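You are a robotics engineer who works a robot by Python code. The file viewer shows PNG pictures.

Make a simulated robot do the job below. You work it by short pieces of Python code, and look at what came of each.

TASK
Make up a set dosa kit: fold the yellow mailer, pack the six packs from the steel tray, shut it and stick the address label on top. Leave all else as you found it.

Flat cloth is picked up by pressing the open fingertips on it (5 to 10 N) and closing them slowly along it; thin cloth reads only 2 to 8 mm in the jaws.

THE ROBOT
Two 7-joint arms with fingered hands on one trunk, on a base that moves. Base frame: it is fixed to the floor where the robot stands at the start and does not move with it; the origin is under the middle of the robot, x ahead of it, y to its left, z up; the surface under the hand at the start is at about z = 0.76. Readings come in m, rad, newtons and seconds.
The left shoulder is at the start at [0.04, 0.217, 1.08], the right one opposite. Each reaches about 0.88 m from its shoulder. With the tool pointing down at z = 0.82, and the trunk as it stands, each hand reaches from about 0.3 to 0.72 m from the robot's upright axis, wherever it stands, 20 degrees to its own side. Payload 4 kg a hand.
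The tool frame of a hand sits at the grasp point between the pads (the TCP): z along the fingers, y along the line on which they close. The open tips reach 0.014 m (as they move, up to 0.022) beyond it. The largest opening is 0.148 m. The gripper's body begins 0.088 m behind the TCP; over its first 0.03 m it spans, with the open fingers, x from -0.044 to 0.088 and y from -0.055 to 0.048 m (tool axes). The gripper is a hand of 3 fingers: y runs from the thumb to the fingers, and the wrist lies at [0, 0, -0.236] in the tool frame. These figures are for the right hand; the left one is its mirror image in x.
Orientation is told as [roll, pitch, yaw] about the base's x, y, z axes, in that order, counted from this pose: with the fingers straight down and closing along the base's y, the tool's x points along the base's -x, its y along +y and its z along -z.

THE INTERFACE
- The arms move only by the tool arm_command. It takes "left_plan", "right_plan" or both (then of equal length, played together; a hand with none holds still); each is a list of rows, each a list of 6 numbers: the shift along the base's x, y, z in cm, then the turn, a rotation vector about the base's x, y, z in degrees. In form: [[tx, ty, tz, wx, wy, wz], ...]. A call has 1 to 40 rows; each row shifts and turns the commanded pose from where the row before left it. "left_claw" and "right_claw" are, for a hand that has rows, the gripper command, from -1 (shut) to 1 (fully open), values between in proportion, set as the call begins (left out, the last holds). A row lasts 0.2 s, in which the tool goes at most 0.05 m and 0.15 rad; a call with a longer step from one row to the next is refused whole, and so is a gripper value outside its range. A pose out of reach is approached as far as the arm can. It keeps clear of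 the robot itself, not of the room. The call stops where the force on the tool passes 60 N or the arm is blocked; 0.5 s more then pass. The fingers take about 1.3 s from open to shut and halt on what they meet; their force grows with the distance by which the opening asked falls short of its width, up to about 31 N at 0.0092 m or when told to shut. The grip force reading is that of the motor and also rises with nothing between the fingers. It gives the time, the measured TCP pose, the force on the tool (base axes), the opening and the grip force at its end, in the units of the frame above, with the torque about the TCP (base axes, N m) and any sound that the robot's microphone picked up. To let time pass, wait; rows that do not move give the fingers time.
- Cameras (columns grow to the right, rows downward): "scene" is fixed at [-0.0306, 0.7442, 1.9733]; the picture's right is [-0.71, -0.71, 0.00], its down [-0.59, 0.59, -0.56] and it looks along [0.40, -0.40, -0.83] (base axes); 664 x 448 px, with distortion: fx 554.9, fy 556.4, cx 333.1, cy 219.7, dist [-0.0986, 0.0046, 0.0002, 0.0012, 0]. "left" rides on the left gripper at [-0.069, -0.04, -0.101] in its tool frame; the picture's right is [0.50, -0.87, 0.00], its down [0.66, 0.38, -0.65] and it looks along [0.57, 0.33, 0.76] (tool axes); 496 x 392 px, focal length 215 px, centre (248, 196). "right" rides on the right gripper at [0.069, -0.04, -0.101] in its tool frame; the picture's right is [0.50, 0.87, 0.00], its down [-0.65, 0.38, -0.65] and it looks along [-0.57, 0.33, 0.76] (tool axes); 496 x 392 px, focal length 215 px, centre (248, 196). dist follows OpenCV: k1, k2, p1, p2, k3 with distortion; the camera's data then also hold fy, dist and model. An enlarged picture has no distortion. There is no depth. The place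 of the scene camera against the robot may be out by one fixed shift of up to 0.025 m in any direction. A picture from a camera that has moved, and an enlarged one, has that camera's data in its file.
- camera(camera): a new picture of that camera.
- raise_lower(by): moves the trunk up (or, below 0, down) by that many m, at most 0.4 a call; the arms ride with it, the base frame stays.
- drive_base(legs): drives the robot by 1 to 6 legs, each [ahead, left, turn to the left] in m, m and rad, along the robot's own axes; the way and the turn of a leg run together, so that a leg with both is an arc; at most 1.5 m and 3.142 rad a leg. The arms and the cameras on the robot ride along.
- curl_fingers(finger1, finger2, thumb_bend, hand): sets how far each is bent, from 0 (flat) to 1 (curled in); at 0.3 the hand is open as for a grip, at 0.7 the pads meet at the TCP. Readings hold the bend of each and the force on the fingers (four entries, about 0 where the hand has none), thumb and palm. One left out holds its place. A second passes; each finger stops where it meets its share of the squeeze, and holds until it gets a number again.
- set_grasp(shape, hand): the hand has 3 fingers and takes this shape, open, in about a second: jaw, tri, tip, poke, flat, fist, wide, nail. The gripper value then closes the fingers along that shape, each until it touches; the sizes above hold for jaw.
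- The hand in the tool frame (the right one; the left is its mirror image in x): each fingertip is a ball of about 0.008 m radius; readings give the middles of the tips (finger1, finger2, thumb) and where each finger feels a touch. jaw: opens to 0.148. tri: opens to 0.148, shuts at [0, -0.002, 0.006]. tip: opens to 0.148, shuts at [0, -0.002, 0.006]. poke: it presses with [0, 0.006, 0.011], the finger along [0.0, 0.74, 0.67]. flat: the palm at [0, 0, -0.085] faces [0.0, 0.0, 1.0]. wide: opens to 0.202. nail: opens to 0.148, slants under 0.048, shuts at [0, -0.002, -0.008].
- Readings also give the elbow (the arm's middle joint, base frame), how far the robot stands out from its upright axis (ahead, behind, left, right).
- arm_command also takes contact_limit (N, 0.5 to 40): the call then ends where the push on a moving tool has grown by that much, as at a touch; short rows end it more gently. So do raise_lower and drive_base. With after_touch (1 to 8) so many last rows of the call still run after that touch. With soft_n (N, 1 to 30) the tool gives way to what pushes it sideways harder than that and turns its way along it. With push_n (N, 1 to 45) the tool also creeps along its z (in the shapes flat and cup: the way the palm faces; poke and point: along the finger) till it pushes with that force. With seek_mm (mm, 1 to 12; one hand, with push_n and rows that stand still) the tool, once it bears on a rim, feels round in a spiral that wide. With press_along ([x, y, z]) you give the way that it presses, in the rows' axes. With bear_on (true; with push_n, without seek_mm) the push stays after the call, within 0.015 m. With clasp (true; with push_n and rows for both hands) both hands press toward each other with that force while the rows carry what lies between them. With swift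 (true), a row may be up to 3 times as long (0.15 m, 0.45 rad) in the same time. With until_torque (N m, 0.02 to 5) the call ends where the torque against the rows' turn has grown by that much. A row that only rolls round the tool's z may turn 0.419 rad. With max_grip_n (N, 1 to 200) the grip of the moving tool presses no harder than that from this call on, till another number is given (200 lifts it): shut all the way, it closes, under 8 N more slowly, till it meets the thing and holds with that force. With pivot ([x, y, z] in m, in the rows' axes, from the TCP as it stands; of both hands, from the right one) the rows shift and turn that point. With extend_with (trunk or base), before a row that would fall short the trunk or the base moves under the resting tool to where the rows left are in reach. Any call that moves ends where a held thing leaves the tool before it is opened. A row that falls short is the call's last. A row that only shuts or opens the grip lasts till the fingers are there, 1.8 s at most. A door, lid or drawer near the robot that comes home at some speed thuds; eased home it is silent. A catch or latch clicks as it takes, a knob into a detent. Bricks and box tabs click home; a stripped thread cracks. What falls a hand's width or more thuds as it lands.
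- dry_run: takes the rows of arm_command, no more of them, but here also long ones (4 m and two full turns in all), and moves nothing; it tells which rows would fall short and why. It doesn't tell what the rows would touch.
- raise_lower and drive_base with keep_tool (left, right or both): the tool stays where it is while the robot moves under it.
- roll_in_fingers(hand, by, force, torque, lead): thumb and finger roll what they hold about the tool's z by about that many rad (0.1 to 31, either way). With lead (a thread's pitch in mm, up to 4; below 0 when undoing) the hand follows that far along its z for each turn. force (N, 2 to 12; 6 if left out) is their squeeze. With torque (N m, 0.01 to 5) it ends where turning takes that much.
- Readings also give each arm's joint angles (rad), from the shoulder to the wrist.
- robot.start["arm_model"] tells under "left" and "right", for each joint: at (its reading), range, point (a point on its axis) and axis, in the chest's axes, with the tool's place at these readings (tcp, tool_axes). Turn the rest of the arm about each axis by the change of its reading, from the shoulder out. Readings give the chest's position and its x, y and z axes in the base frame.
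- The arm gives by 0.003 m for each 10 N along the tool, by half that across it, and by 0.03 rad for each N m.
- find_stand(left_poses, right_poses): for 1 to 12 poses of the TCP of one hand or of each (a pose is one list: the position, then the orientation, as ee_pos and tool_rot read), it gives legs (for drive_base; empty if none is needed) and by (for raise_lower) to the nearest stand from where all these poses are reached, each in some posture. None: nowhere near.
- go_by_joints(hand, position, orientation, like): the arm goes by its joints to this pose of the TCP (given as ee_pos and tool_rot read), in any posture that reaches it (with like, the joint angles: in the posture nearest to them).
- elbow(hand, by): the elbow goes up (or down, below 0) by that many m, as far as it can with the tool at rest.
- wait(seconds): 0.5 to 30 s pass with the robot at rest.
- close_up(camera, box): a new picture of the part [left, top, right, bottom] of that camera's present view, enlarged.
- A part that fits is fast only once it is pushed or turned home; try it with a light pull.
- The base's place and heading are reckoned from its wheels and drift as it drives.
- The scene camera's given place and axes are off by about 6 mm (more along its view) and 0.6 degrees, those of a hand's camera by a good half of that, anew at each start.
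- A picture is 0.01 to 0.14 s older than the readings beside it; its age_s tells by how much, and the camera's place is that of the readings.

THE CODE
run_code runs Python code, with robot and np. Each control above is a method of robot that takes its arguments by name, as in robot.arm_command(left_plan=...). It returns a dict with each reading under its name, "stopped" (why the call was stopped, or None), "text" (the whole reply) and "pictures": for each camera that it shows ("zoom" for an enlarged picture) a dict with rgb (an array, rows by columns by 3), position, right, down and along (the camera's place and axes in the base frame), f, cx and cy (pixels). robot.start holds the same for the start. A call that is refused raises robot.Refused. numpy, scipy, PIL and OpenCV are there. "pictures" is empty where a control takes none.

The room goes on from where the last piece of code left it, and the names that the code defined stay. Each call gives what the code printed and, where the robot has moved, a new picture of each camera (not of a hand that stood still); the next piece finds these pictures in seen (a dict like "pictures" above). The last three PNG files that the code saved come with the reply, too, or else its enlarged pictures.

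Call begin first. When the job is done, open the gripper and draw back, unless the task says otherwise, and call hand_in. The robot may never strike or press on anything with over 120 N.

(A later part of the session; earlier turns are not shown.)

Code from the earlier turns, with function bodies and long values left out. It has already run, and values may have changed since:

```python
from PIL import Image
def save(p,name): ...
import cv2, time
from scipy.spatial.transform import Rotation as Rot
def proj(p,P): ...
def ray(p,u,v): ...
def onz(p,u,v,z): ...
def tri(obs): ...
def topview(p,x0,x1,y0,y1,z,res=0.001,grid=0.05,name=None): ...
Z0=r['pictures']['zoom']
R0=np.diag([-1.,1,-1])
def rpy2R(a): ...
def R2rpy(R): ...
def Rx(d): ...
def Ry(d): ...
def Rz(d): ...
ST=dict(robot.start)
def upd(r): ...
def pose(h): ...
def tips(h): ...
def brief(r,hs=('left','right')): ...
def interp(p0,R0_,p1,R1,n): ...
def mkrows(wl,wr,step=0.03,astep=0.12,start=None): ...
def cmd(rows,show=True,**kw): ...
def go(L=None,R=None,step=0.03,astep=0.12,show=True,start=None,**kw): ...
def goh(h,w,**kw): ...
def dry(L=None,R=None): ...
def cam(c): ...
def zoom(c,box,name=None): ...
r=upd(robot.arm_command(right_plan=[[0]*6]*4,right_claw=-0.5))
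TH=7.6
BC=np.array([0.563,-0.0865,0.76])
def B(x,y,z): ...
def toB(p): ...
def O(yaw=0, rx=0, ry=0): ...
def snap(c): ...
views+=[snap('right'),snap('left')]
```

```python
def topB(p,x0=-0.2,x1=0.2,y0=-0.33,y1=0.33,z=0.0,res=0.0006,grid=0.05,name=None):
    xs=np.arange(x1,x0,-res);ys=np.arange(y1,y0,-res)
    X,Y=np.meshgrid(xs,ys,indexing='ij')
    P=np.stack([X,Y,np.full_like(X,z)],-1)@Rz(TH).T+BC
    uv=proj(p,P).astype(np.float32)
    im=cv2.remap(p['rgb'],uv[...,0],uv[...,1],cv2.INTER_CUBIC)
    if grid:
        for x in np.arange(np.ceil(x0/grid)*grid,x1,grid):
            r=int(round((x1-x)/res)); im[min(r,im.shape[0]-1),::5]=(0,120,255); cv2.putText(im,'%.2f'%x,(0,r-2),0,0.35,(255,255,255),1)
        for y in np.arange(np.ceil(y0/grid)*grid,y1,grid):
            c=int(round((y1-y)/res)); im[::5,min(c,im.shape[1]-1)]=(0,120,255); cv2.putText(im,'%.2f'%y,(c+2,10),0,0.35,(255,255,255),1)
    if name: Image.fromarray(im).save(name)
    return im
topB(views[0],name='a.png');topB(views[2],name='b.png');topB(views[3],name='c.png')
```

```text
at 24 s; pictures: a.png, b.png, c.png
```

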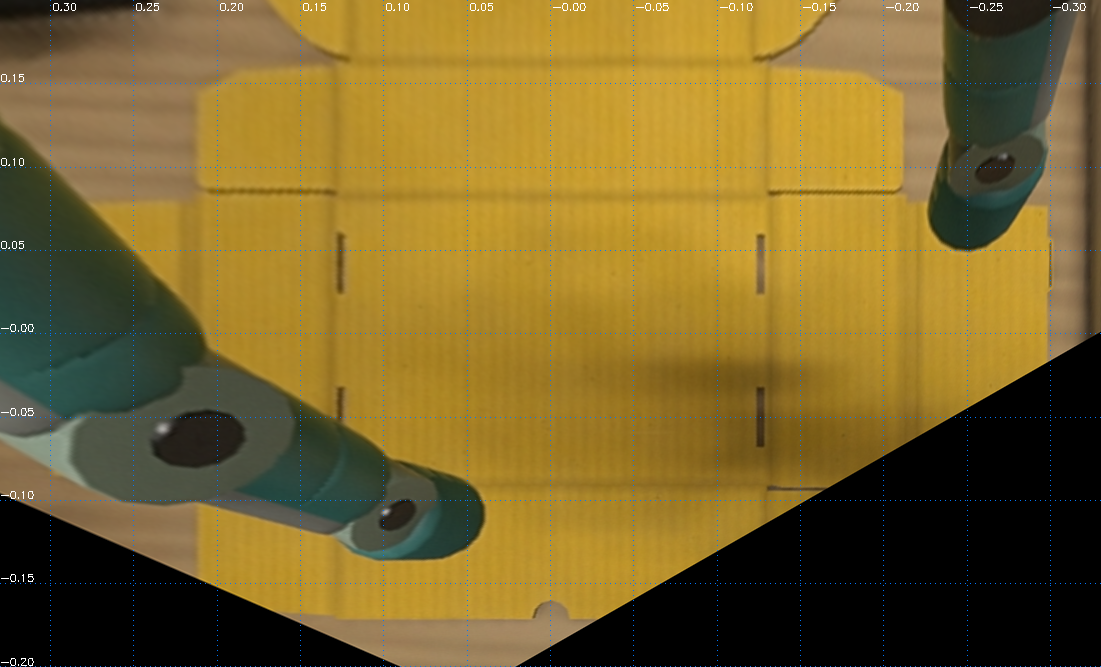

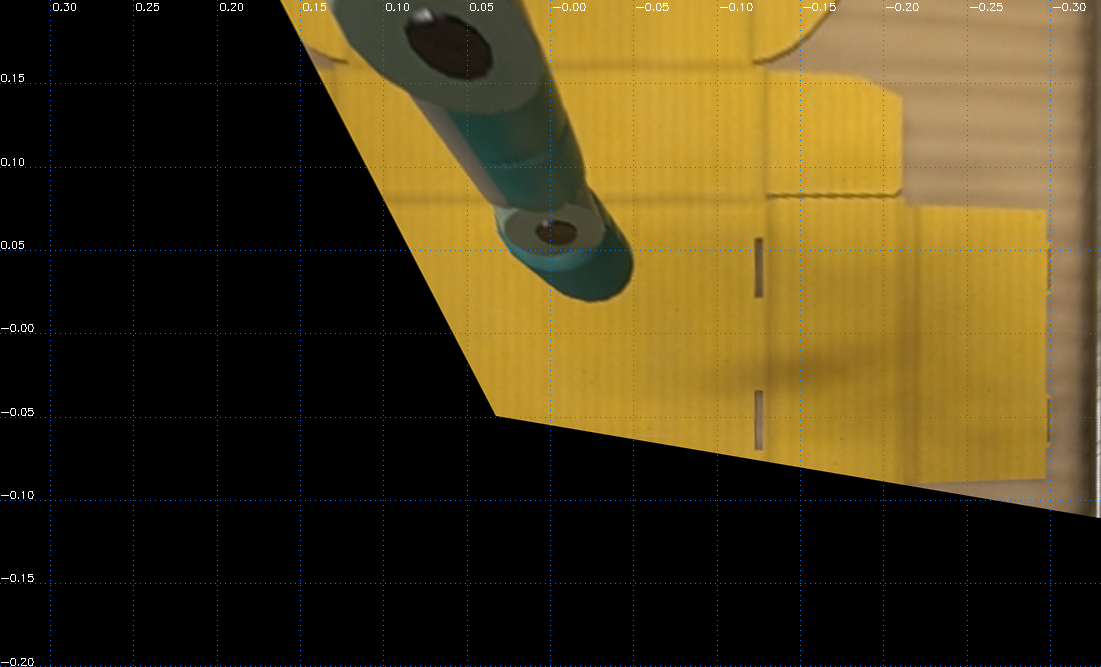

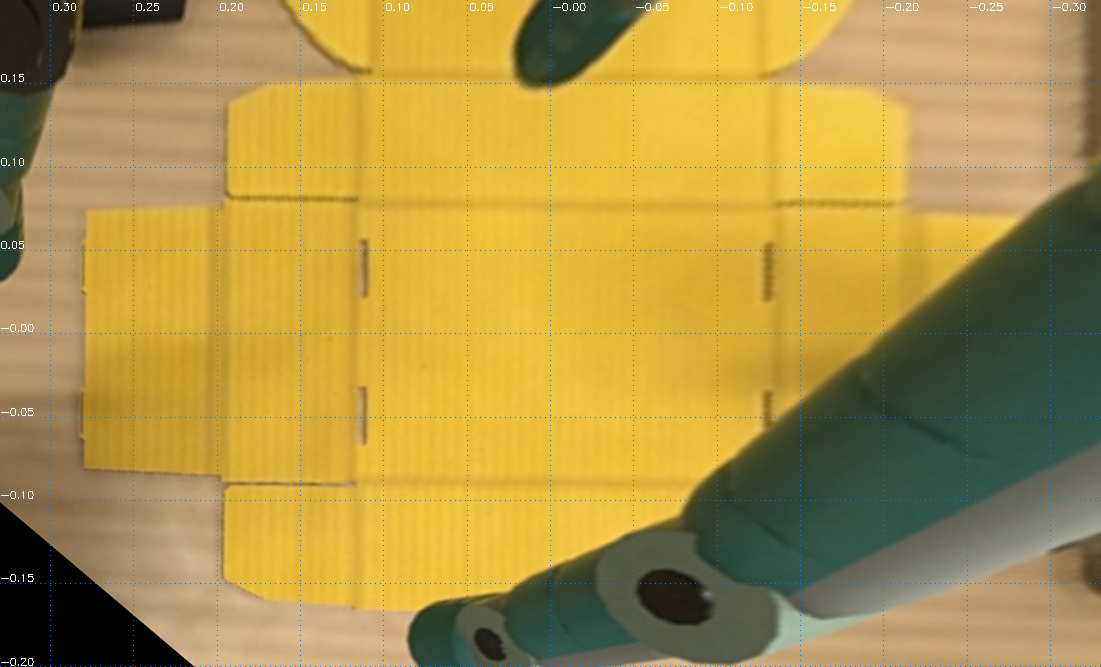

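```python
from scipy import ndimage as ndi
slots0=[B(0.042,0.124,0.002),B(-0.05,0.124,0.002),B(0.042,-0.126,0.002),B(-0.05,-0.126,0.002)]
OBS=[]
def findslots(c):
    p=snap(c); H,W=p['rgb'].shape[:2]; out=[]
    for i,X in enumerate(slots0):
        u,v=proj(p,X); d=np.linalg.norm(X-p['position']); s=max(14,p['f']*0.035/d)
        if not(s*0.8<u<W-s*0.8 and s*0.8<v<H-s*0.8): continue
        z=zoom(c,[max(0,u-s),max(0,v-s),min(W,u+s),min(H,v+s)])
        im=z['rgb'].astype(float); yel=ndi.gaussian_filter(im[...,0]-im[...,2],1); med=np.percentile(yel,60)
        if med<60: continue
        lab,n=ndi.label(yel<0.62*med); best=None
        for k in range(1,n+1):
            vv,uu=np.nonzero(lab==k)
            if len(uu)<80 or uu.min()==0 or vv.min()==0 or uu.max()==im.shape[1]-1 or vv.max()==im.shape[0]-1: continue
            o=np.array([onz(z,a,b,0.762) for a,b in zip(uu[::7],vv[::7])]); q=toB(o)
            L=np.ptp(q[:,0]);Wd=np.ptp(q[:,1]); m=o.mean(0)
            if 0.028<L<0.04 and Wd<0.009 and np.linalg.norm(m-X)<0.025: best=m
        if best is not None:
            uv=proj(p,best); OBS.append(dict(cam=c,i=i,uv=uv,p={k:p[k] for k in p if k!='rgb'})); out.append((i,np.round(toB(best)[:2],4).tolist()))
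    print(c,out)
findslots('right');findslots('left')
for wl,wr in [((B(-0.12,0.25,0.2),O(180)),(B(-0.03,-0.12,0.10),O(20))),
              ((B(-0.12,0.30,0.2),O(130)),(B(0.0,-0.02,0.24),O(30,0,20))),
              ((B(-0.12,0.30,0.2),O(130)),(B(0.02,-0.08,0.18),O(90,10,0))),
              ((B(-0.12,0.30,0.2),O(130)),(B(0.06,-0.03,0.14),O(140,0,-10))),
              ((B(-0.12,0.30,0.2),O(130)),(B(-0.05,-0.05,0.2),O(60,-20,0))),
              ((B(-0.12,0.30,0.2),O(130)),(B(-0.1,-0.05,0.12),O(-10,0,10))),]:
    go(L=wl,R=wr,show=False); findslots('right')
findslots('scene')
```

```text
right [(2, [0.0385, -0.1251]), (3, [-0.0527, -0.1251])]
left [(0, [0.0389, 0.1132]), (1, [-0.0492, 0.1139]), (2, [0.0369, -0.1281])]
right [(0, [0.0419, 0.13]), (1, [-0.0509, 0.1296]), (2, [0.0412, -0.1236]), (3, [-0.051, -0.1238])]
right [(0, [0.0413, 0.1228]), (1, [-0.0498, 0.123]), (2, [0.0405, -0.1254])]
right [(0, [0.0373, 0.122]), (1, [-0.0538, 0.1223]), (3, [-0.0532, -0.1265])]
right [(0, [0.0353, 0.1197]), (1, [-0.056, 0.12]), (2, [0.0352, -0.1291]), (3, [-0.0564, -0.1293])]
right [(0, [0.0386, 0.1243]), (1, [-0.0524, 0.1248]), (2, [0.038, -0.1246]), (3, [-0.053, -0.1245])]
right [(0, [0.0444, 0.1241]), (1, [-0.0473, 0.1241]), (2, [0.0432, -0.1261]), (3, [-0.0487, -0.1258])]
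scene [(3, [-0.0498, -0.1436])]
at 41 s; pictures: scene, right, left, 078_zoom.png, 079_zoom.png, 080_zoom.png
```

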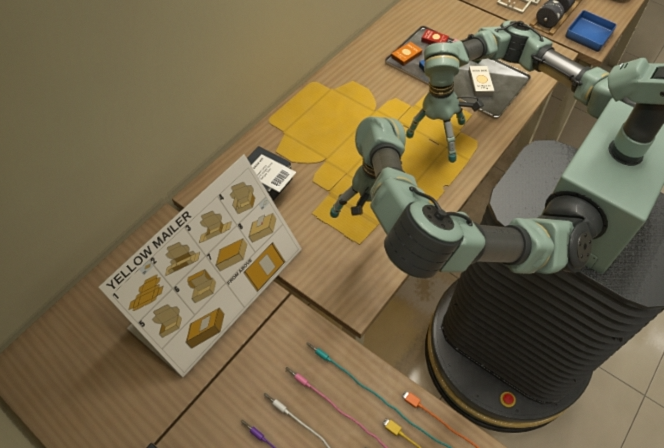

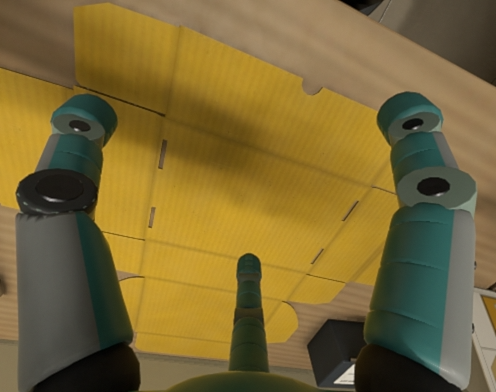

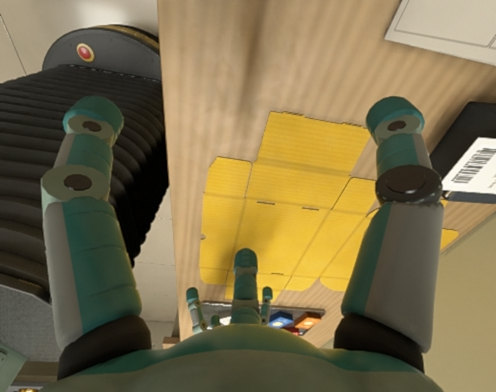

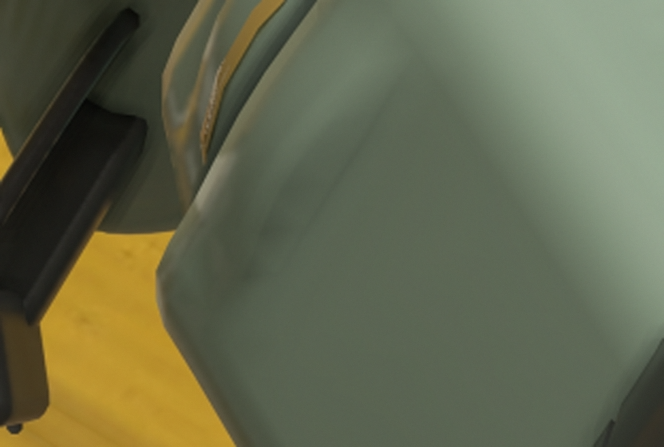

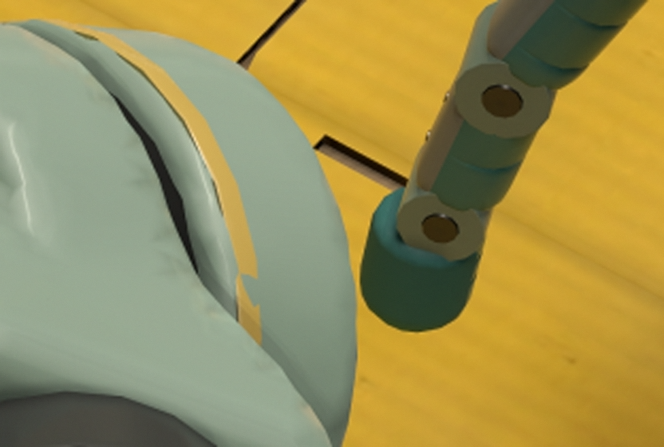

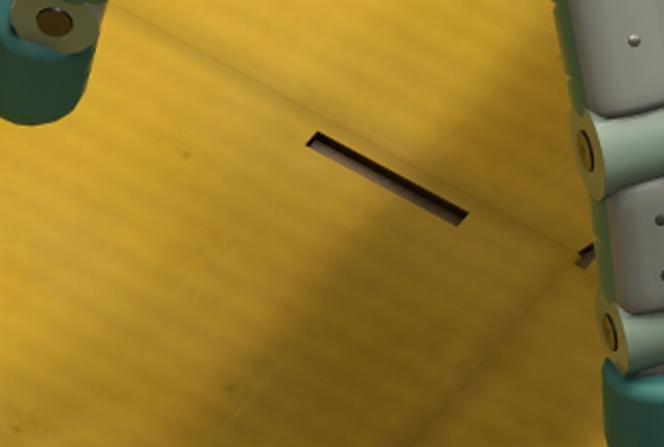

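```python
go(R=(B(-0.1,-0.30,0.2),O(30)))
for wl in [(B(-0.03,0.12,0.10),O(160)),(B(0.0,0.02,0.24),O(150,0,20)),(B(0.02,0.08,0.18),O(90,-10,0)),(B(0.06,0.03,0.14),O(40,0,-10)),(B(-0.05,0.05,0.2),O(120,20,0)),(B(-0.1,0.05,0.12),O(190,0,10)),(B(-0.1,0.15,0.2),O(170,0,0))]:
    r=go(L=wl,show=False); print(r['stopped'],np.round(toB(pose('left')[0]),3)); findslots('left')
print(ST['left_joint angles'],ST['right_joint angles'])
```

```text
t=43.4 stop=None
 r p=[ 0.5003 -0.3975  0.957 ] rpy=[ 0.3  0.1 37.6] F=[-0.1, -0.1, -0.2] T=[0.01, 0.0, -0.01] w=0.1472 gf=0.2 ff=[0.0, 0.0, 0.1, 0.0, 0.0, 0.0]
  >> right joints allow a turn about the tool's z of: [2.094, -4.363]
None [-0.052  0.164  0.123]
left [(0, [0.0382, 0.1133]), (1, [-0.0498, 0.1142]), (2, [0.0359, -0.1286]), (3, [-0.0523, -0.1278])]
None [-0.051  0.164  0.124]
left [(0, [0.0376, 0.1112]), (1, [-0.0503, 0.1121]), (2, [0.0355, -0.1304]), (3, [-0.0527, -0.1298])]
None [-0.047  0.16   0.128]
left [(0, [0.036, 0.1132]), (1, [-0.0521, 0.1142]), (2, [0.0336, -0.1281]), (3, [-0.0544, -0.1272])]
None [-0.048  0.161  0.129]
left [(0, [0.0382, 0.1127]), (1, [-0.0501, 0.1137]), (2, [0.0358, -0.13]), (3, [-0.0528, -0.1291])]
None [-0.049  0.16   0.13 ]
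left [(0, [0.0367, 0.1121]), (1, [-0.0513, 0.1128]), (2, [0.0346, -0.1294]), (3, [-0.0535, -0.1288])]
None [-0.05   0.159  0.129]
left [(0, [0.0386, 0.1113]), (1, [-0.0497, 0.1121]), (2, [0.0365, -0.1312]), (3, [-0.0518, -0.1304])]
None [-0.101  0.15   0.201]
left [(0, [0.0388, 0.1119]), (1, [-0.0494, 0.1126]), (2, [0.0377, -0.1305]), (3, [-0.0509, -0.13])]
[-0.993, 2.532, 1.189, 1.988, -1.651, 1.632, 2.159] [1.772, 1.005, -1.447, 1.962, -2.166, 2.255, 1.218]
at 51 s; pictures: scene, right, left, 122_zoom.png, 123_zoom.png, 124_zoom.png
```

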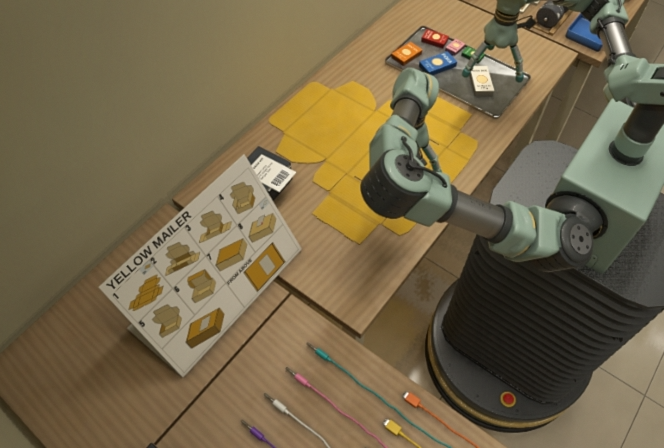

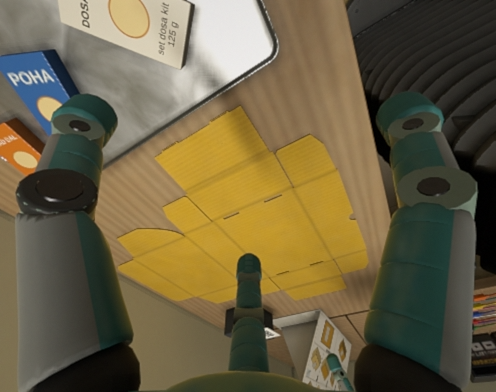

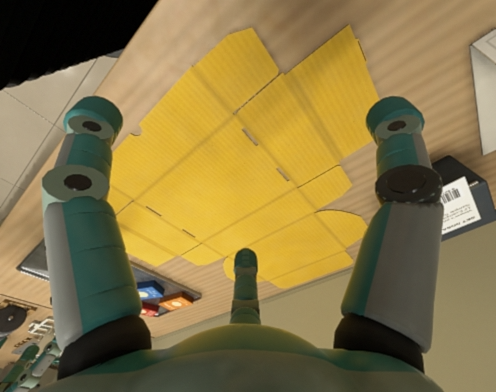

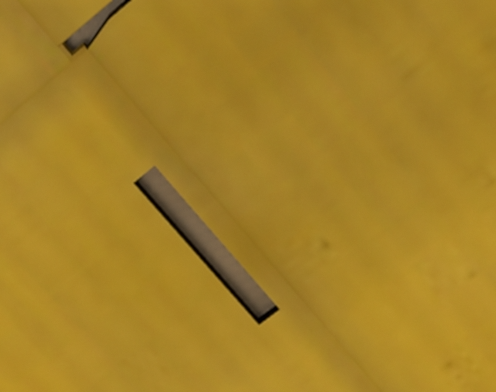

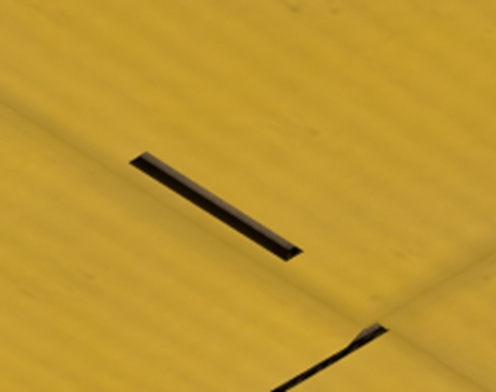

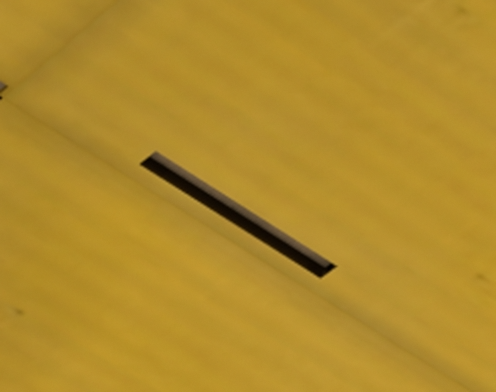

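```python
def gj(h,p,R,like=None):
    kw=dict(hand=h,position=[float(x) for x in p],orientation=[float(x) for x in R2rpy(R)])
    if like is not None: kw['like']=[float(x) for x in like]
    r=upd(robot.go_by_joints(**kw)); brief(r,(h,)); print(r[h+'_joint angles'],r[h+'_elbow']); return r
def cmd(rows,show=True,**kw):
    n=len(next(iter(rows.values()))); r=None
    for i in range(0,n,40):
        a={h+'_plan':[[float(x) for x in row] for row in rows[h][i:i+40]] for h in rows}
        r=upd(robot.arm_command(**a,**kw))
        if r['stopped']: break
    if show: brief(r,tuple(rows))
    else:
        ex=extra(r)
        if ex or r['stopped']: print('  >>',r['stopped'],ex)
    return r
def extra(r):
    known=('time_s','left_','right_','trunk travel','robot x','stands out','chest ','left joints allow','right joints allow')
    return ' | '.join(l for l in r['text'].split('\n') if not l.startswith(known))
def brief(r,hs=('left','right')):
    s='t=%.1f stop=%s'%(r.get('time_s',-1),r.get('stopped'))
    for h in hs:
        if h+'_ee_pos' in r:
            s+='\n %s B=%s rpy=%s F=%s T=%s w=%.4f gf=%.1f ff=%s'%(h[0],np.round(toB(r[h+'_ee_pos']),4),np.round(np.degrees(R2rpy(Rz(-TH)@rpy2R(r[h+'_tool_rot']))),1),np.round(np.array(r[h+'_contact_force'])@Rz(TH),1),r[h+'_torque'],r[h+'_grip_width'],r[h+'_gripper_force'],r[h+'_finger forces'])
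    ex=extra(r)
    if ex: s+='\n  >> '+ex
    print(s)
go(L=(B(-0.12,0.22,0.30),O(150)))
gj('left',B(-0.1,0.22,0.30),O(150),like=[1.8,0.8,-1.4,1.96,-2.15,2.28,1.3])
```

```text
t=52.1 stop=None
 l B=[-0.1198  0.2189  0.2975] rpy=[  0.3   0.3 150.1] F=[0.7 0.1 0.2] T=[0.02, 0.02, 0.0] w=0.1479 gf=0.1 ff=[0.1, 0.1, 0.0, 0.0, 0.0, 0.1]
t=58.1 stop=None
 l B=[-0.0991  0.2199  0.3001] rpy=[  0.3   0.  150.1] F=[0.4 0.6 0.6] T=[-0.02, 0.01, 0.05] w=0.1479 gf=0.2 ff=[0.0, 0.1, 0.0, 0.0, 0.0, 0.0]
[1.97, 0.768, -1.408, 1.833, -2.1, 2.442, 1.272] [0.2728, 0.3281, 1.1962]
at 58 s; pictures: scene, left
```

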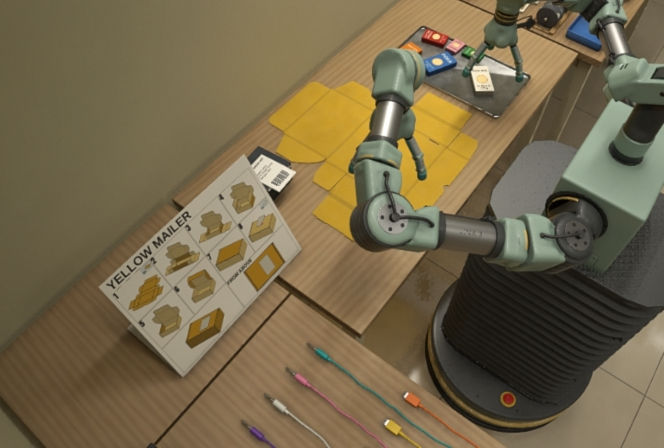

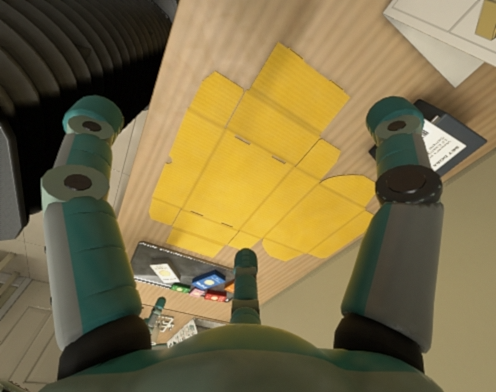

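```python
findslots('left')
for wl in [(B(-0.03,0.12,0.10),O(160)),(B(0.0,0.02,0.24),O(150,0,20)),(B(0.02,0.08,0.18),O(90,-10,0)),(B(0.06,0.03,0.14),O(40,0,-10)),(B(-0.05,0.05,0.2),O(120,20,0)),(B(-0.1,0.05,0.12),O(190,0,10))]:
    r=go(L=wl,show=False); print(np.round(toB(pose('left')[0]),3),ST['left_elbow']); findslots('left')
go(L=(B(-0.2,0.30,0.22),O(150)))
from scipy.optimize import least_squares
def corr(p,x):
    A=np.array([p['right'],p['down'],p['along']]).T
    A2=A@Rot.from_rotvec(x[3:6]).as_matrix(); q=dict(p)
    q['position']=np.array(p['position'])+A@x[:3]; q['right'],q['down'],q['along']=A2.T
    return q
def res(x):
    X=x[12:].reshape(4,3); o=[]
    for ob in OBS:
        if ob['cam']=='scene': continue
        q=corr(ob['p'],x[:6] if ob['cam']=='left' else x[6:12]); o+=list((proj(q,X[ob['i']])-ob['uv'])/0.7)
    return np.r_[o,x[:12]/np.array(([0.004]*3+[0.007]*3)*2),(X[:,2]-X[:,2].mean())/0.0003]
s=least_squares(res,np.r_[np.zeros(12),np.ravel(slots0)],x_scale=0.001)
print(s.x[:6],s.x[6:12]); print(toB(s.x[12:].reshape(4,3))); print(np.std(s.fun[:-16])*0.7)
print(np.sqrt(np.diag(np.linalg.inv(s.jac.T@s.jac))))
Image.new('RGB',(8,8)).save('a.png')
```

```text
left [(0, [0.0375, 0.1105]), (1, [-0.0512, 0.1115]), (2, [0.0347, -0.1326]), (3, [-0.0539, -0.1316])]
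[-0.031  0.12   0.101] [0.3558, 0.2564, 1.0642]
left [(0, [0.0378, 0.111]), (1, [-0.0495, 0.112]), (2, [0.0361, -0.1293])]
[-0.     0.02   0.241] [0.3946, 0.083, 1.1832]
left [(0, [0.0381, 0.1107]), (2, [0.0358, -0.131]), (3, [-0.0527, -0.1303])]
[0.02  0.082 0.177] [0.3673, 0.2359, 1.1244]
left [(1, [-0.053, 0.1142]), (2, [0.0328, -0.128]), (3, [-0.0557, -0.1275])]
[0.06  0.029 0.142] [0.3952, 0.1613, 1.1392]
left [(0, [0.0374, 0.1167]), (1, [-0.051, 0.1179]), (2, [0.0349, -0.1245]), (3, [-0.0534, -0.1236])]
[-0.05   0.049  0.199] [0.3921, 0.127, 1.1893]
left [(0, [0.0348, 0.1127]), (1, [-0.0532, 0.1135]), (2, [0.0328, -0.1273])]
[-0.099  0.053  0.122] [0.3855, 0.2055, 1.046]
left [(0, [0.0395, 0.1113]), (1, [-0.0489, 0.1123]), (2, [0.0375, -0.1303]), (3, [-0.051, -0.1293])]
t=77.2 stop=None
 l B=[-0.1995  0.3009  0.2197] rpy=[  0.2  -0.3 150.1] F=[-0.5 -0.2 -0.5] T=[-0.02, -0.04, 0.03] w=0.1479 gf=0.0 ff=[0.0, 0.0, 0.1, 0.1, 0.0, 0.1]
[ 0.0026  0.0004 -0.0047  0.0035  0.0011 -0.0002] [ 0.0008 -0.0014  0.0042  0.0069 -0.0073  0.0073]
[[ 0.0393  0.1158  0.0034]
 [-0.0496  0.1166  0.0036]
 [ 0.037  -0.1267  0.0035]
 [-0.052  -0.1258  0.0036]]
0.45999347028157467
[0.0008 0.0008 0.0008 0.002  0.0021 0.0019 0.0009 0.001  0.0007 0.0029 0.0028 0.002  0.0004 0.0004 0.0008 0.0003 0.0003 0.0008 0.0003 0.0004 0.0008 0.0003
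 0.0003 0.0008]
at 77 s; pictures: scene, left, a.png
```

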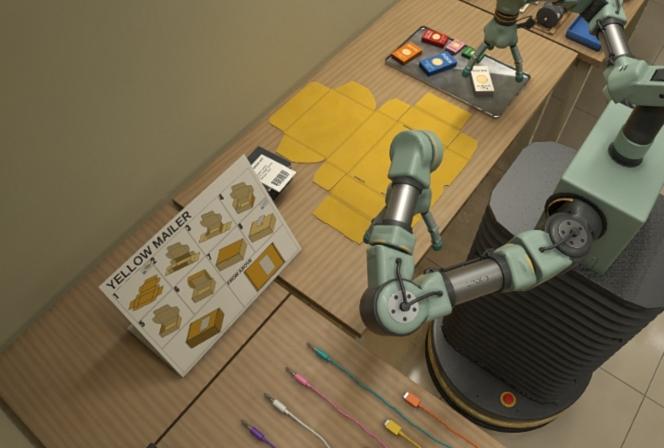

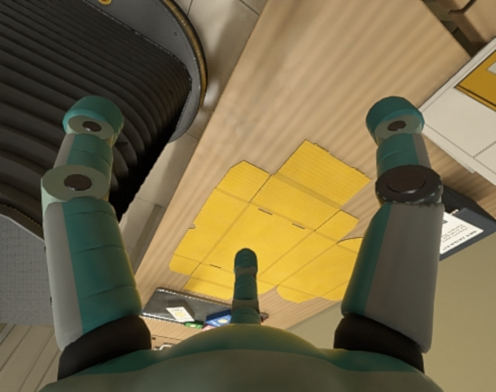

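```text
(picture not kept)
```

```python
CAL={'left':s.x[:6].copy(),'right':s.x[6:12].copy(),'scene':np.zeros(6)}
SL=s.x[12:].reshape(4,3).copy()
BC=SL.mean(0); BC[2]=0.7615
d=(SL[0]+SL[1]-SL[2]-SL[3]); TH=np.degrees(np.arctan2(d[1],d[0]))-90; print(BC,TH,toB(SL))
def cam(c):
    p=corr(robot.camera(camera=c)['pictures'][c],CAL[c]); p['cam']=c; return p
def zoom(c,box,name=None):
    z=robot.close_up(camera=c,box=[int(x) for x in box])['pictures']['zoom']
    p=corr(z,CAL[c]); p['cam']=c
    if name: save(p,name)
    return p
slots0=[x+np.array([0.001,-0.018,0]) for x in SL]
n0=len(OBS); findslots('scene'); slots0=list(SL)
so=OBS[n0:]
z=zoom('scene',[240,60,500,260]); p=cam('scene')
print([ (k,np.round(np.array(z[k])-np.array(p[k]),4)) for k in('position','right','down','along')],z['cx'],z['cy'],z['f'])
def rs(x):
    return np.r_[np.concatenate([(proj(corr(o['p'],x),SL[o['i']])-o['uv'])/0.2 for o in so]),x/np.array([0.015]*3+[0.007]*3)]
s2=least_squares(rs,np.zeros(6),x_scale=0.001); print(s2.x,s2.fun); CAL['scene']=s2.x
z=zoom('scene',[240,60,500,260])
topB(z,-0.22,0.43,-0.33,0.33,0.002,0.0006,0.05,'a.png')
```

```text
[ 0.5574 -0.0923  0.7615] 7.03693444375385 [[ 0.0444  0.1213  0.0019]
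 [-0.0444  0.1212  0.0021]
 [ 0.0445 -0.1212  0.002 ]
 [-0.0445 -0.1212  0.0021]]
scene [(0, [0.0467, 0.1076])]
[('position', array([0., 0., 0.])), ('right', array([0., 0., 0.])), ('down', array([0., 0., 0.])), ('along', array([0., 0., 0.]))] 248.7 357.4 1224.4
[-0.0041  0.0057  0.0006 -0.0019 -0.0014 -0.    ] [-0.01    0.014  -0.2724  0.3811  0.0392 -0.2736 -0.1955 -0.0011]
at 77 s; pictures: a.png
```

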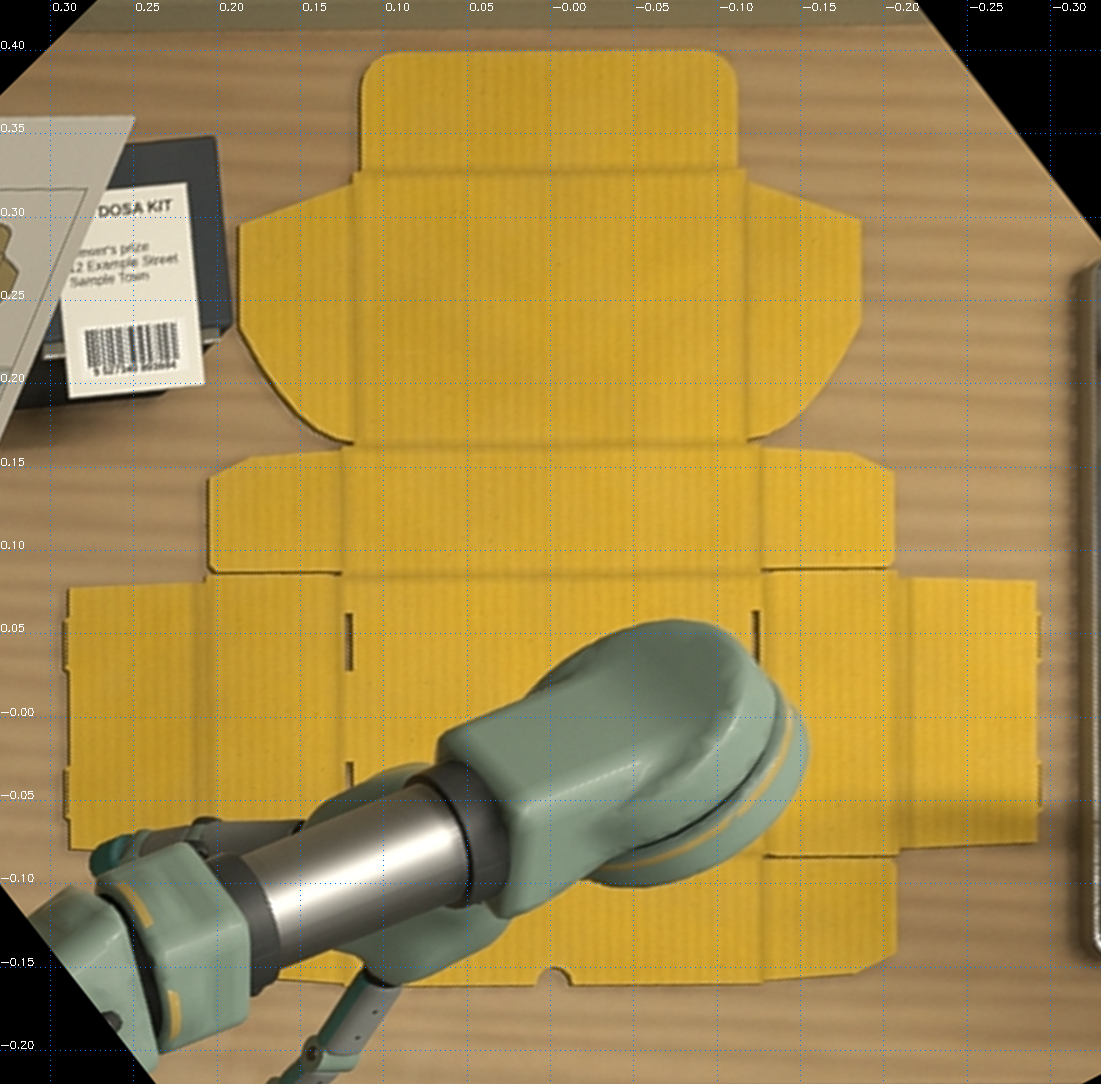

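```python
# refine scene calibration with the unobstructed start picture
def slot_in(z,X):
    im=z['rgb'].astype(float); u,v=proj(z,X); u=int(u);v=int(v); s=22
    y=(im[...,0]-im[...,2])[v-s:v+s,u-s:u+s]; w=np.clip(np.median(y)*0.75-y,0,None)
    lab,n=ndi.label(w>0); k=1+np.argmax(ndi.sum(w,lab,range(1,n+1))); m=(lab==k)
    vv,uu=np.nonzero(m); return np.array([uu.mean()+u-s,vv.mean()+v-s])
uvs=[slot_in(corr(Z0,CAL['scene']),X) for X in SL]
def rs(x):
    return np.r_[np.concatenate([(proj(corr(Z0,x),X)-uv)/0.3 for X,uv in zip(SL,uvs)]),x/np.array([0.015]*3+[0.01]*3)]
s2=least_squares(rs,np.zeros(6),x_scale=0.001); print(s2.x,s2.fun); CAL['scene']=s2.x
def thumbview(h='right',res=0.0004):
    p=cam(h); P,R=pose(h)
    ys=np.arange(-0.12,0.06,res); zs=np.arange(-0.09,0.04,res); Zg,Yg=np.meshgrid(zs,ys,indexing='ij')
    uv=proj(p,np.stack([0*Yg,Yg,Zg],-1)@R.T+P).astype(np.float32)
    im=cv2.remap(p['rgb'],uv[...,0],uv[...,1],cv2.INTER_CUBIC)
    for y in np.arange(-0.1,0.06,0.02): im[::4,int((y+0.12)/res)]=(255,255,255)
    for z in np.arange(-0.08,0.04,0.02): im[int((z+0.09)/res),::4]=(255,255,255)
    t=ST[h+'_fingertips'][2]; cv2.circle(im,(int((t[1]+0.12)/res),int((t[2]+0.09)/res)),int(0.008/res),(255,0,0),1)
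    return im
ims=[]
for sh in ['flat','poke','fist']:
    r=upd(robot.set_grasp(shape=sh,hand='right')); print(sh,r['right_fingertips'],r['right_bend']); ims.append(thumbview())
upd(robot.set_grasp(shape='nail',hand='right')); r=upd(robot.arm_command(right_plan=[[0]*6]*4,right_claw=-0.5)); ims.append(thumbview())
r=upd(robot.curl_fingers(hand='right',finger1=0.3,finger2=0.3)); print(r['right_fingertips'],r['right_bend'],r['right_shape'])
upd(robot.set_grasp(shape='jaw',hand='right'))
for b in [0,0.15,0.3,0.5,0.7,0.85,1.0]:
    r=upd(robot.curl_fingers(hand='right',thumb_bend=b)); print(b,r['right_fingertips'],r['right_bend'])
    if b in(0,0.3,0.5,0.7,1.0): ims.append(thumbview())
Image.fromarray(np.vstack([np.hstack(ims[i:i+3]) for i in(0,3,6)])).save('a.png')
upd(robot.set_grasp(shape='jaw',hand='right'));
```

```text
[-0.0035 -0.0004  0.0071 -0.0055 -0.0017  0.0056] [ 0.4067  0.3228 -0.4404 -0.4936 -0.5869 -0.2685  0.6147  0.4527 -0.2333 -0.0244  0.4743 -0.5531 -0.1652  0.5564]
flat [[0.0182, 0.0161, 0.0156], [-0.0223, 0.0122, 0.0156], [0.0002, 0.0308, -0.0079]] [0.57, 0.57, 0.78]
poke [[0.015, 0.0093, -0.032], [-0.0152, 0.0079, -0.0305], [-0.0005, 0.0029, 0.0052]] [0.78, 0.78, 0.92]
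fist [[-0.0136, -0.0091, -0.0148], [0.0141, -0.0206, -0.034], [0.0, 0.0331, -0.0348]] [0.85, 0.95, 1.0]
[[0.0506, 0.0287, 0.0061], [-0.0511, 0.03, 0.0058], [-0.0001, -0.0269, -0.008]] [0.43, 0.43, 0.48] fingers
0 [[0.0713, 0.0416, 0.0062], [-0.0707, 0.0409, 0.0068], [-0.0002, -0.1126, -0.0149]] [0.3, 0.3, 0.0]
0.15 [[0.0713, 0.0416, 0.0062], [-0.0707, 0.0409, 0.0068], [-0.0006, -0.0992, -0.0043]] [0.3, 0.3, 0.1]
0.3 [[0.0713, 0.0416, 0.0062], [-0.0707, 0.0409, 0.0068], [-0.0002, -0.0824, 0.0055]] [0.3, 0.3, 0.24]
0.5 [[0.0713, 0.0416, 0.0062], [-0.0707, 0.0409, 0.0068], [0.0, -0.0471, 0.0066]] [0.3, 0.3, 0.39]
0.7 [[0.0713, 0.0416, 0.0062], [-0.0707, 0.0409, 0.0068], [0.0002, -0.0094, 0.0055]] [0.3, 0.3, 0.69]
0.85 [[0.0713, 0.0416, 0.0062], [-0.0707, 0.0409, 0.0068], [-0.0001, 0.0147, -0.0135]] [0.3, 0.3, 0.84]
1.0 [[0.0713, 0.0416, 0.0062], [-0.0707, 0.0409, 0.0068], [-0.0001, 0.0284, -0.0412]] [0.3, 0.3, 1.0]
at 96 s; pictures: scene, right, a.png
```

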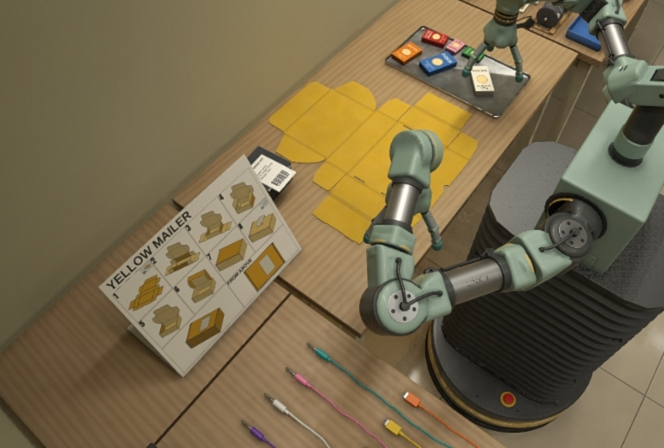

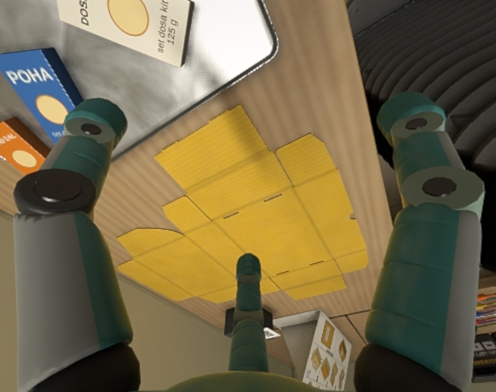

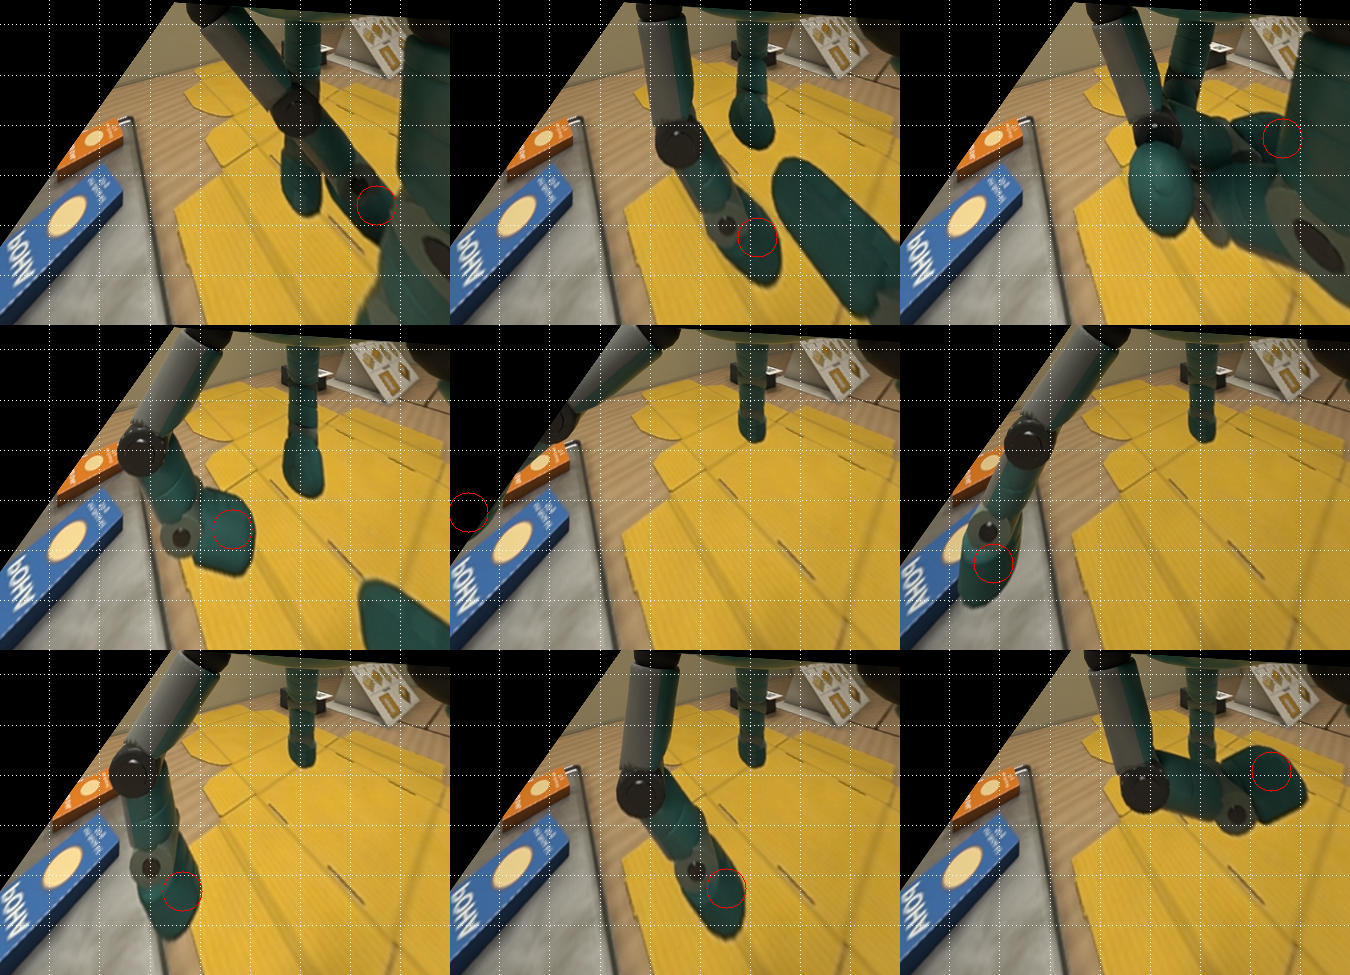

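```python
def hold(h,n=3,**kw): return cmd({h:[[0]*6]*n},**kw)
def rel(h,d,n=None,step=0.01,**kw):
    d=Rz(TH)@np.array(d,float); n=n or max(1,int(np.ceil(np.linalg.norm(d)/step)))
    return cmd({h:[list(d/n*100)+[0,0,0]]*n},**kw)
def tB(h): return np.round(toB(tips(h)),4)
upd(robot.set_grasp(shape='nail',hand='right'))
go(L=(B(0.02,0.07,0.10),O(150)),R=(B(-0.15,-0.08,0.10),O(30,0,-6)),left_claw=-0.6,right_claw=-0.46)
go(L=(B(0.02,0.07,0.03),O(150)),R=(B(-0.15,-0.08,0.02),O(30,0,-6)))
print(tB('left'),tB('right'))
rel('left',[0,0,-0.025],step=0.002,contact_limit=3); print(tB('left'))
rel('right',[0,0,-0.025],step=0.002,contact_limit=2); print(tB('right'))
```

```text
t=100.1 stop=None
 l B=[0.0197 0.0694 0.0983] rpy=[ -0.2   0.3 150.3] F=[ 0.1 -0.4  0.9] T=[-0.01, -0.01, 0.0] w=0.0287 gf=0.1 ff=[0.1, 0.0, 0.0, 0.0, 0.1, 0.0]
 r B=[-0.1476 -0.0773  0.1042] rpy=[-2.9 -5.2 30.2] F=[-0.1 -0.2 -0.3] T=[-0.05, -0.01, -0.02] w=0.0381 gf=0.1 ff=[0.0, 0.1, 0.0, 0.0, 0.0, 0.1]
t=101.4 stop=None
 l B=[0.0208 0.0692 0.0304] rpy=[ -0.1   0.  149.7] F=[-0.8 -1.  -0.1] T=[-0.01, -0.01, 0.0] w=0.0292 gf=0.1 ff=[0.0, 0.0, 0.1, 0.0, 0.1, 0.0]
 r B=[-0.1545 -0.0795  0.016 ] rpy=[-3.3 -5.2 30.1] F=[ 0.8 -0.2  0.9] T=[0.04, 0.02, 0.0] w=0.0382 gf=0.0 ff=[0.0, 0.0, 0.0, 0.0, 0.0, 0.0]
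[[-0.0021  0.0699  0.0241]
 [ 0.032   0.0487  0.0245]
 [ 0.0318  0.089   0.0244]] [[-0.1824 -0.0789  0.0213]
 [-0.1417 -0.055   0.0254]
 [-0.1419 -0.104   0.026 ]]
t=104.0 stop=stopped in row 11 (left hand): the force on the tool changed by as much as was asked; the commanded pose now lies on the row's line, as far along as the tool got
 l B=[0.0186 0.069  0.0161] rpy=[  0.1   0.  149.7] F=[ 0.1 -1.6  1.9] T=[-0.05, -0.02, 0.03] w=0.0299 gf=0.0 ff=[0.4, 1.0, 0.0, 0.0, 0.1, 0.0]
  >> stopped in row 11 (left hand): the force on the tool changed by as much as was asked; the commanded pose now lies on the row's line, as far along as the tool got
[[-0.0041  0.0685  0.0099]
 [ 0.0298  0.0484  0.0102]
 [ 0.0296  0.0887  0.0101]]
t=106.5 stop=stopped in row 10 (right hand): the force on the tool changed by as much as was asked; the commanded pose now lies on the row's line, as far along as the tool got
 r B=[-0.1527 -0.0792  0.0001] rpy=[-3.3 -5.2 30.1] F=[ 0.8 -0.6  1.5] T=[0.01, 0.06, 0.0] w=0.0395 gf=0.0 ff=[1.1, 0.2, 0.1, 0.0, 0.2, 0.0]
  >> stopped in row 10 (right hand): the force on the tool changed by as much as was asked; the commanded pose now lies on the row's line, as far along as the tool got
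[[-0.1811 -0.0787  0.0057]
 [-0.1397 -0.0554  0.0105]
 [-0.1401 -0.1037  0.0101]]
at 107 s; pictures: scene, right, left
```

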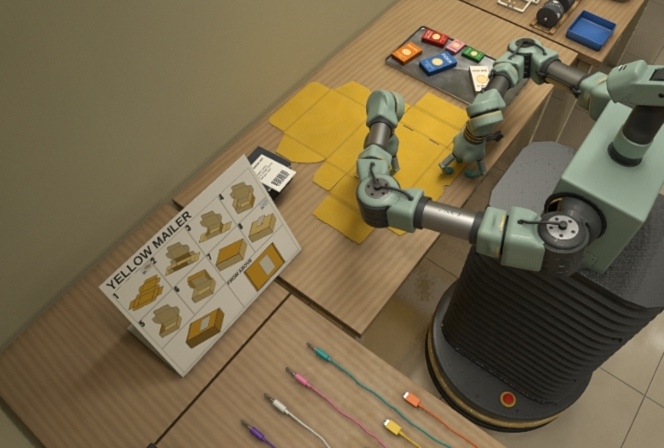

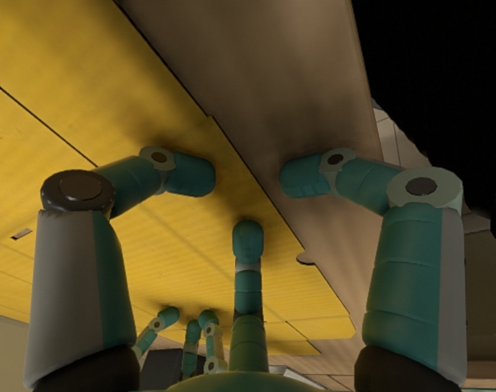

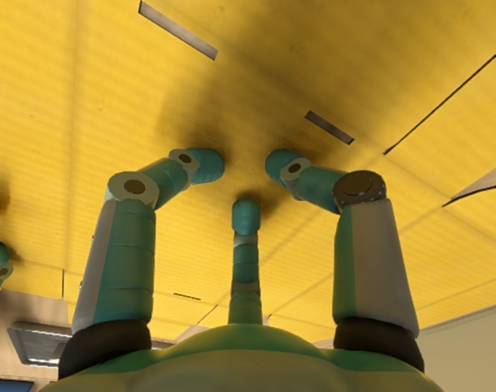

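```python
CMD={}
def cpose(h):
    p,R=pose(h)
    if h in CMD:
        pc,Rc=CMD[h]
        if np.linalg.norm(pc-p)<0.012 and Rot.from_matrix(Rc@R.T).magnitude()<0.08: return pc,Rc
    return p,R
def cmd(rows,show=True,**kw):
    n=len(next(iter(rows.values()))); r=None
    for i in range(0,n,40):
        a={h+'_plan':[[float(x) for x in row] for row in rows[h][i:i+40]] for h in rows}
        c0={h:cpose(h) for h in rows}
        r=upd(robot.arm_command(**a,**kw))
        for h in rows:
            p,R=c0[h]
            for row in a[h+'_plan']: p=p+np.array(row[:3])/100; R=Rot.from_rotvec(np.radians(row[3:])).as_matrix()@R
            if r['stopped'] or 'short' in extra(r) or any(k in kw for k in('push_n','soft_n','pivot')): CMD.pop(h,None)
            else: CMD[h]=(p,R)
        if r['stopped']: break
    if show: brief(r,tuple(rows))
    else:
        ex=extra(r)
        if ex or r['stopped']: print('  >>',r['stopped'],ex)
    return r
def go(L=None,R=None,step=0.03,astep=0.12,show=True,**kw):
    if isinstance(L,tuple): L=[L]
    if isinstance(R,tuple): R=[R]
    return cmd(mkrows(L,R,step,astep,{h:cpose(h) for h in('left','right')}),show,**kw)
hold('left',5,push_n=10,bear_on=True); print(tB('left'))
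rel('right',[0,0,-0.001]); print(tB('right'))
zoom('right',[200,120,360,240],'a.png')
for i in range(4):
    rel('right',[0.005,0,0],step=0.0025); print(tB('right')[0])
zoom('right',[200,120,360,240],'b.png')
```

```text
t=107.9 stop=None
 l B=[0.0181 0.0693 0.0173] rpy=[  0.1   0.1 149.7] F=[-1.6  0.6 11.1] T=[-0.06, 0.1, 0.03] w=0.0296 gf=0.0 ff=[7.1, 3.7, 0.0, 0.1, 0.9, 0.0]
[[-0.0046  0.0706  0.0117]
 [ 0.0289  0.0501  0.012 ]
 [ 0.0291  0.0891  0.0113]]
t=108.3 stop=None
 r B=[-0.1538 -0.0796  0.001 ] rpy=[-3.3 -5.2 30.1] F=[ 0.6 -0.5  2.9] T=[0.02, 0.04, 0.04] w=0.0399 gf=0.0 ff=[3.0, 0.0, 0.0, 0.0, 0.0, 0.0]
[[-0.1827 -0.0802  0.0061]
 [-0.1417 -0.0554  0.0102]
 [-0.1412 -0.1042  0.011 ]]
t=109.6 stop=None
 r B=[-0.1501 -0.0805  0.0007] rpy=[-3.3 -4.9 30.2] F=[-2.1 -0.4  4.6] T=[0.03, 0.13, -0.02] w=0.0401 gf=0.0 ff=[4.6, 0.0, 0.0, 0.0, 0.0, 0.0]
[-0.179  -0.0811  0.0059]
t=110.9 stop=None
 r B=[-0.1435 -0.0808  0.0004] rpy=[-3.3 -5.  30.1] F=[-1.8 -1.3  3.5] T=[0.04, 0.06, 0.02] w=0.0392 gf=0.0 ff=[3.1, 0.0, 0.1, 0.2, 0.1, 0.0]
[-0.171  -0.081   0.0053]
t=112.2 stop=None
 r B=[-0.1379 -0.0802  0.0009] rpy=[-3.4 -5.  30.1] F=[-2.1 -0.1  2.1] T=[0.01, 0.09, 0.02] w=0.0401 gf=0.1 ff=[3.3, 0.0, 0.0, 0.0, 0.0, 0.0]
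[-0.1676 -0.0803  0.0059]
t=113.2 stop=None
 r B=[-0.1359 -0.0803  0.0009] rpy=[-3.3 -4.9 30.1] F=[-4.2  0.   4. ] T=[-0.01, 0.05, -0.01] w=0.0404 gf=0.0 ff=[5.4, 0.1, 0.0, 0.1, 0.0, 0.0]
[-0.1661 -0.0797  0.006 ]
at 113 s; pictures: scene, right, a.png, b.png
```

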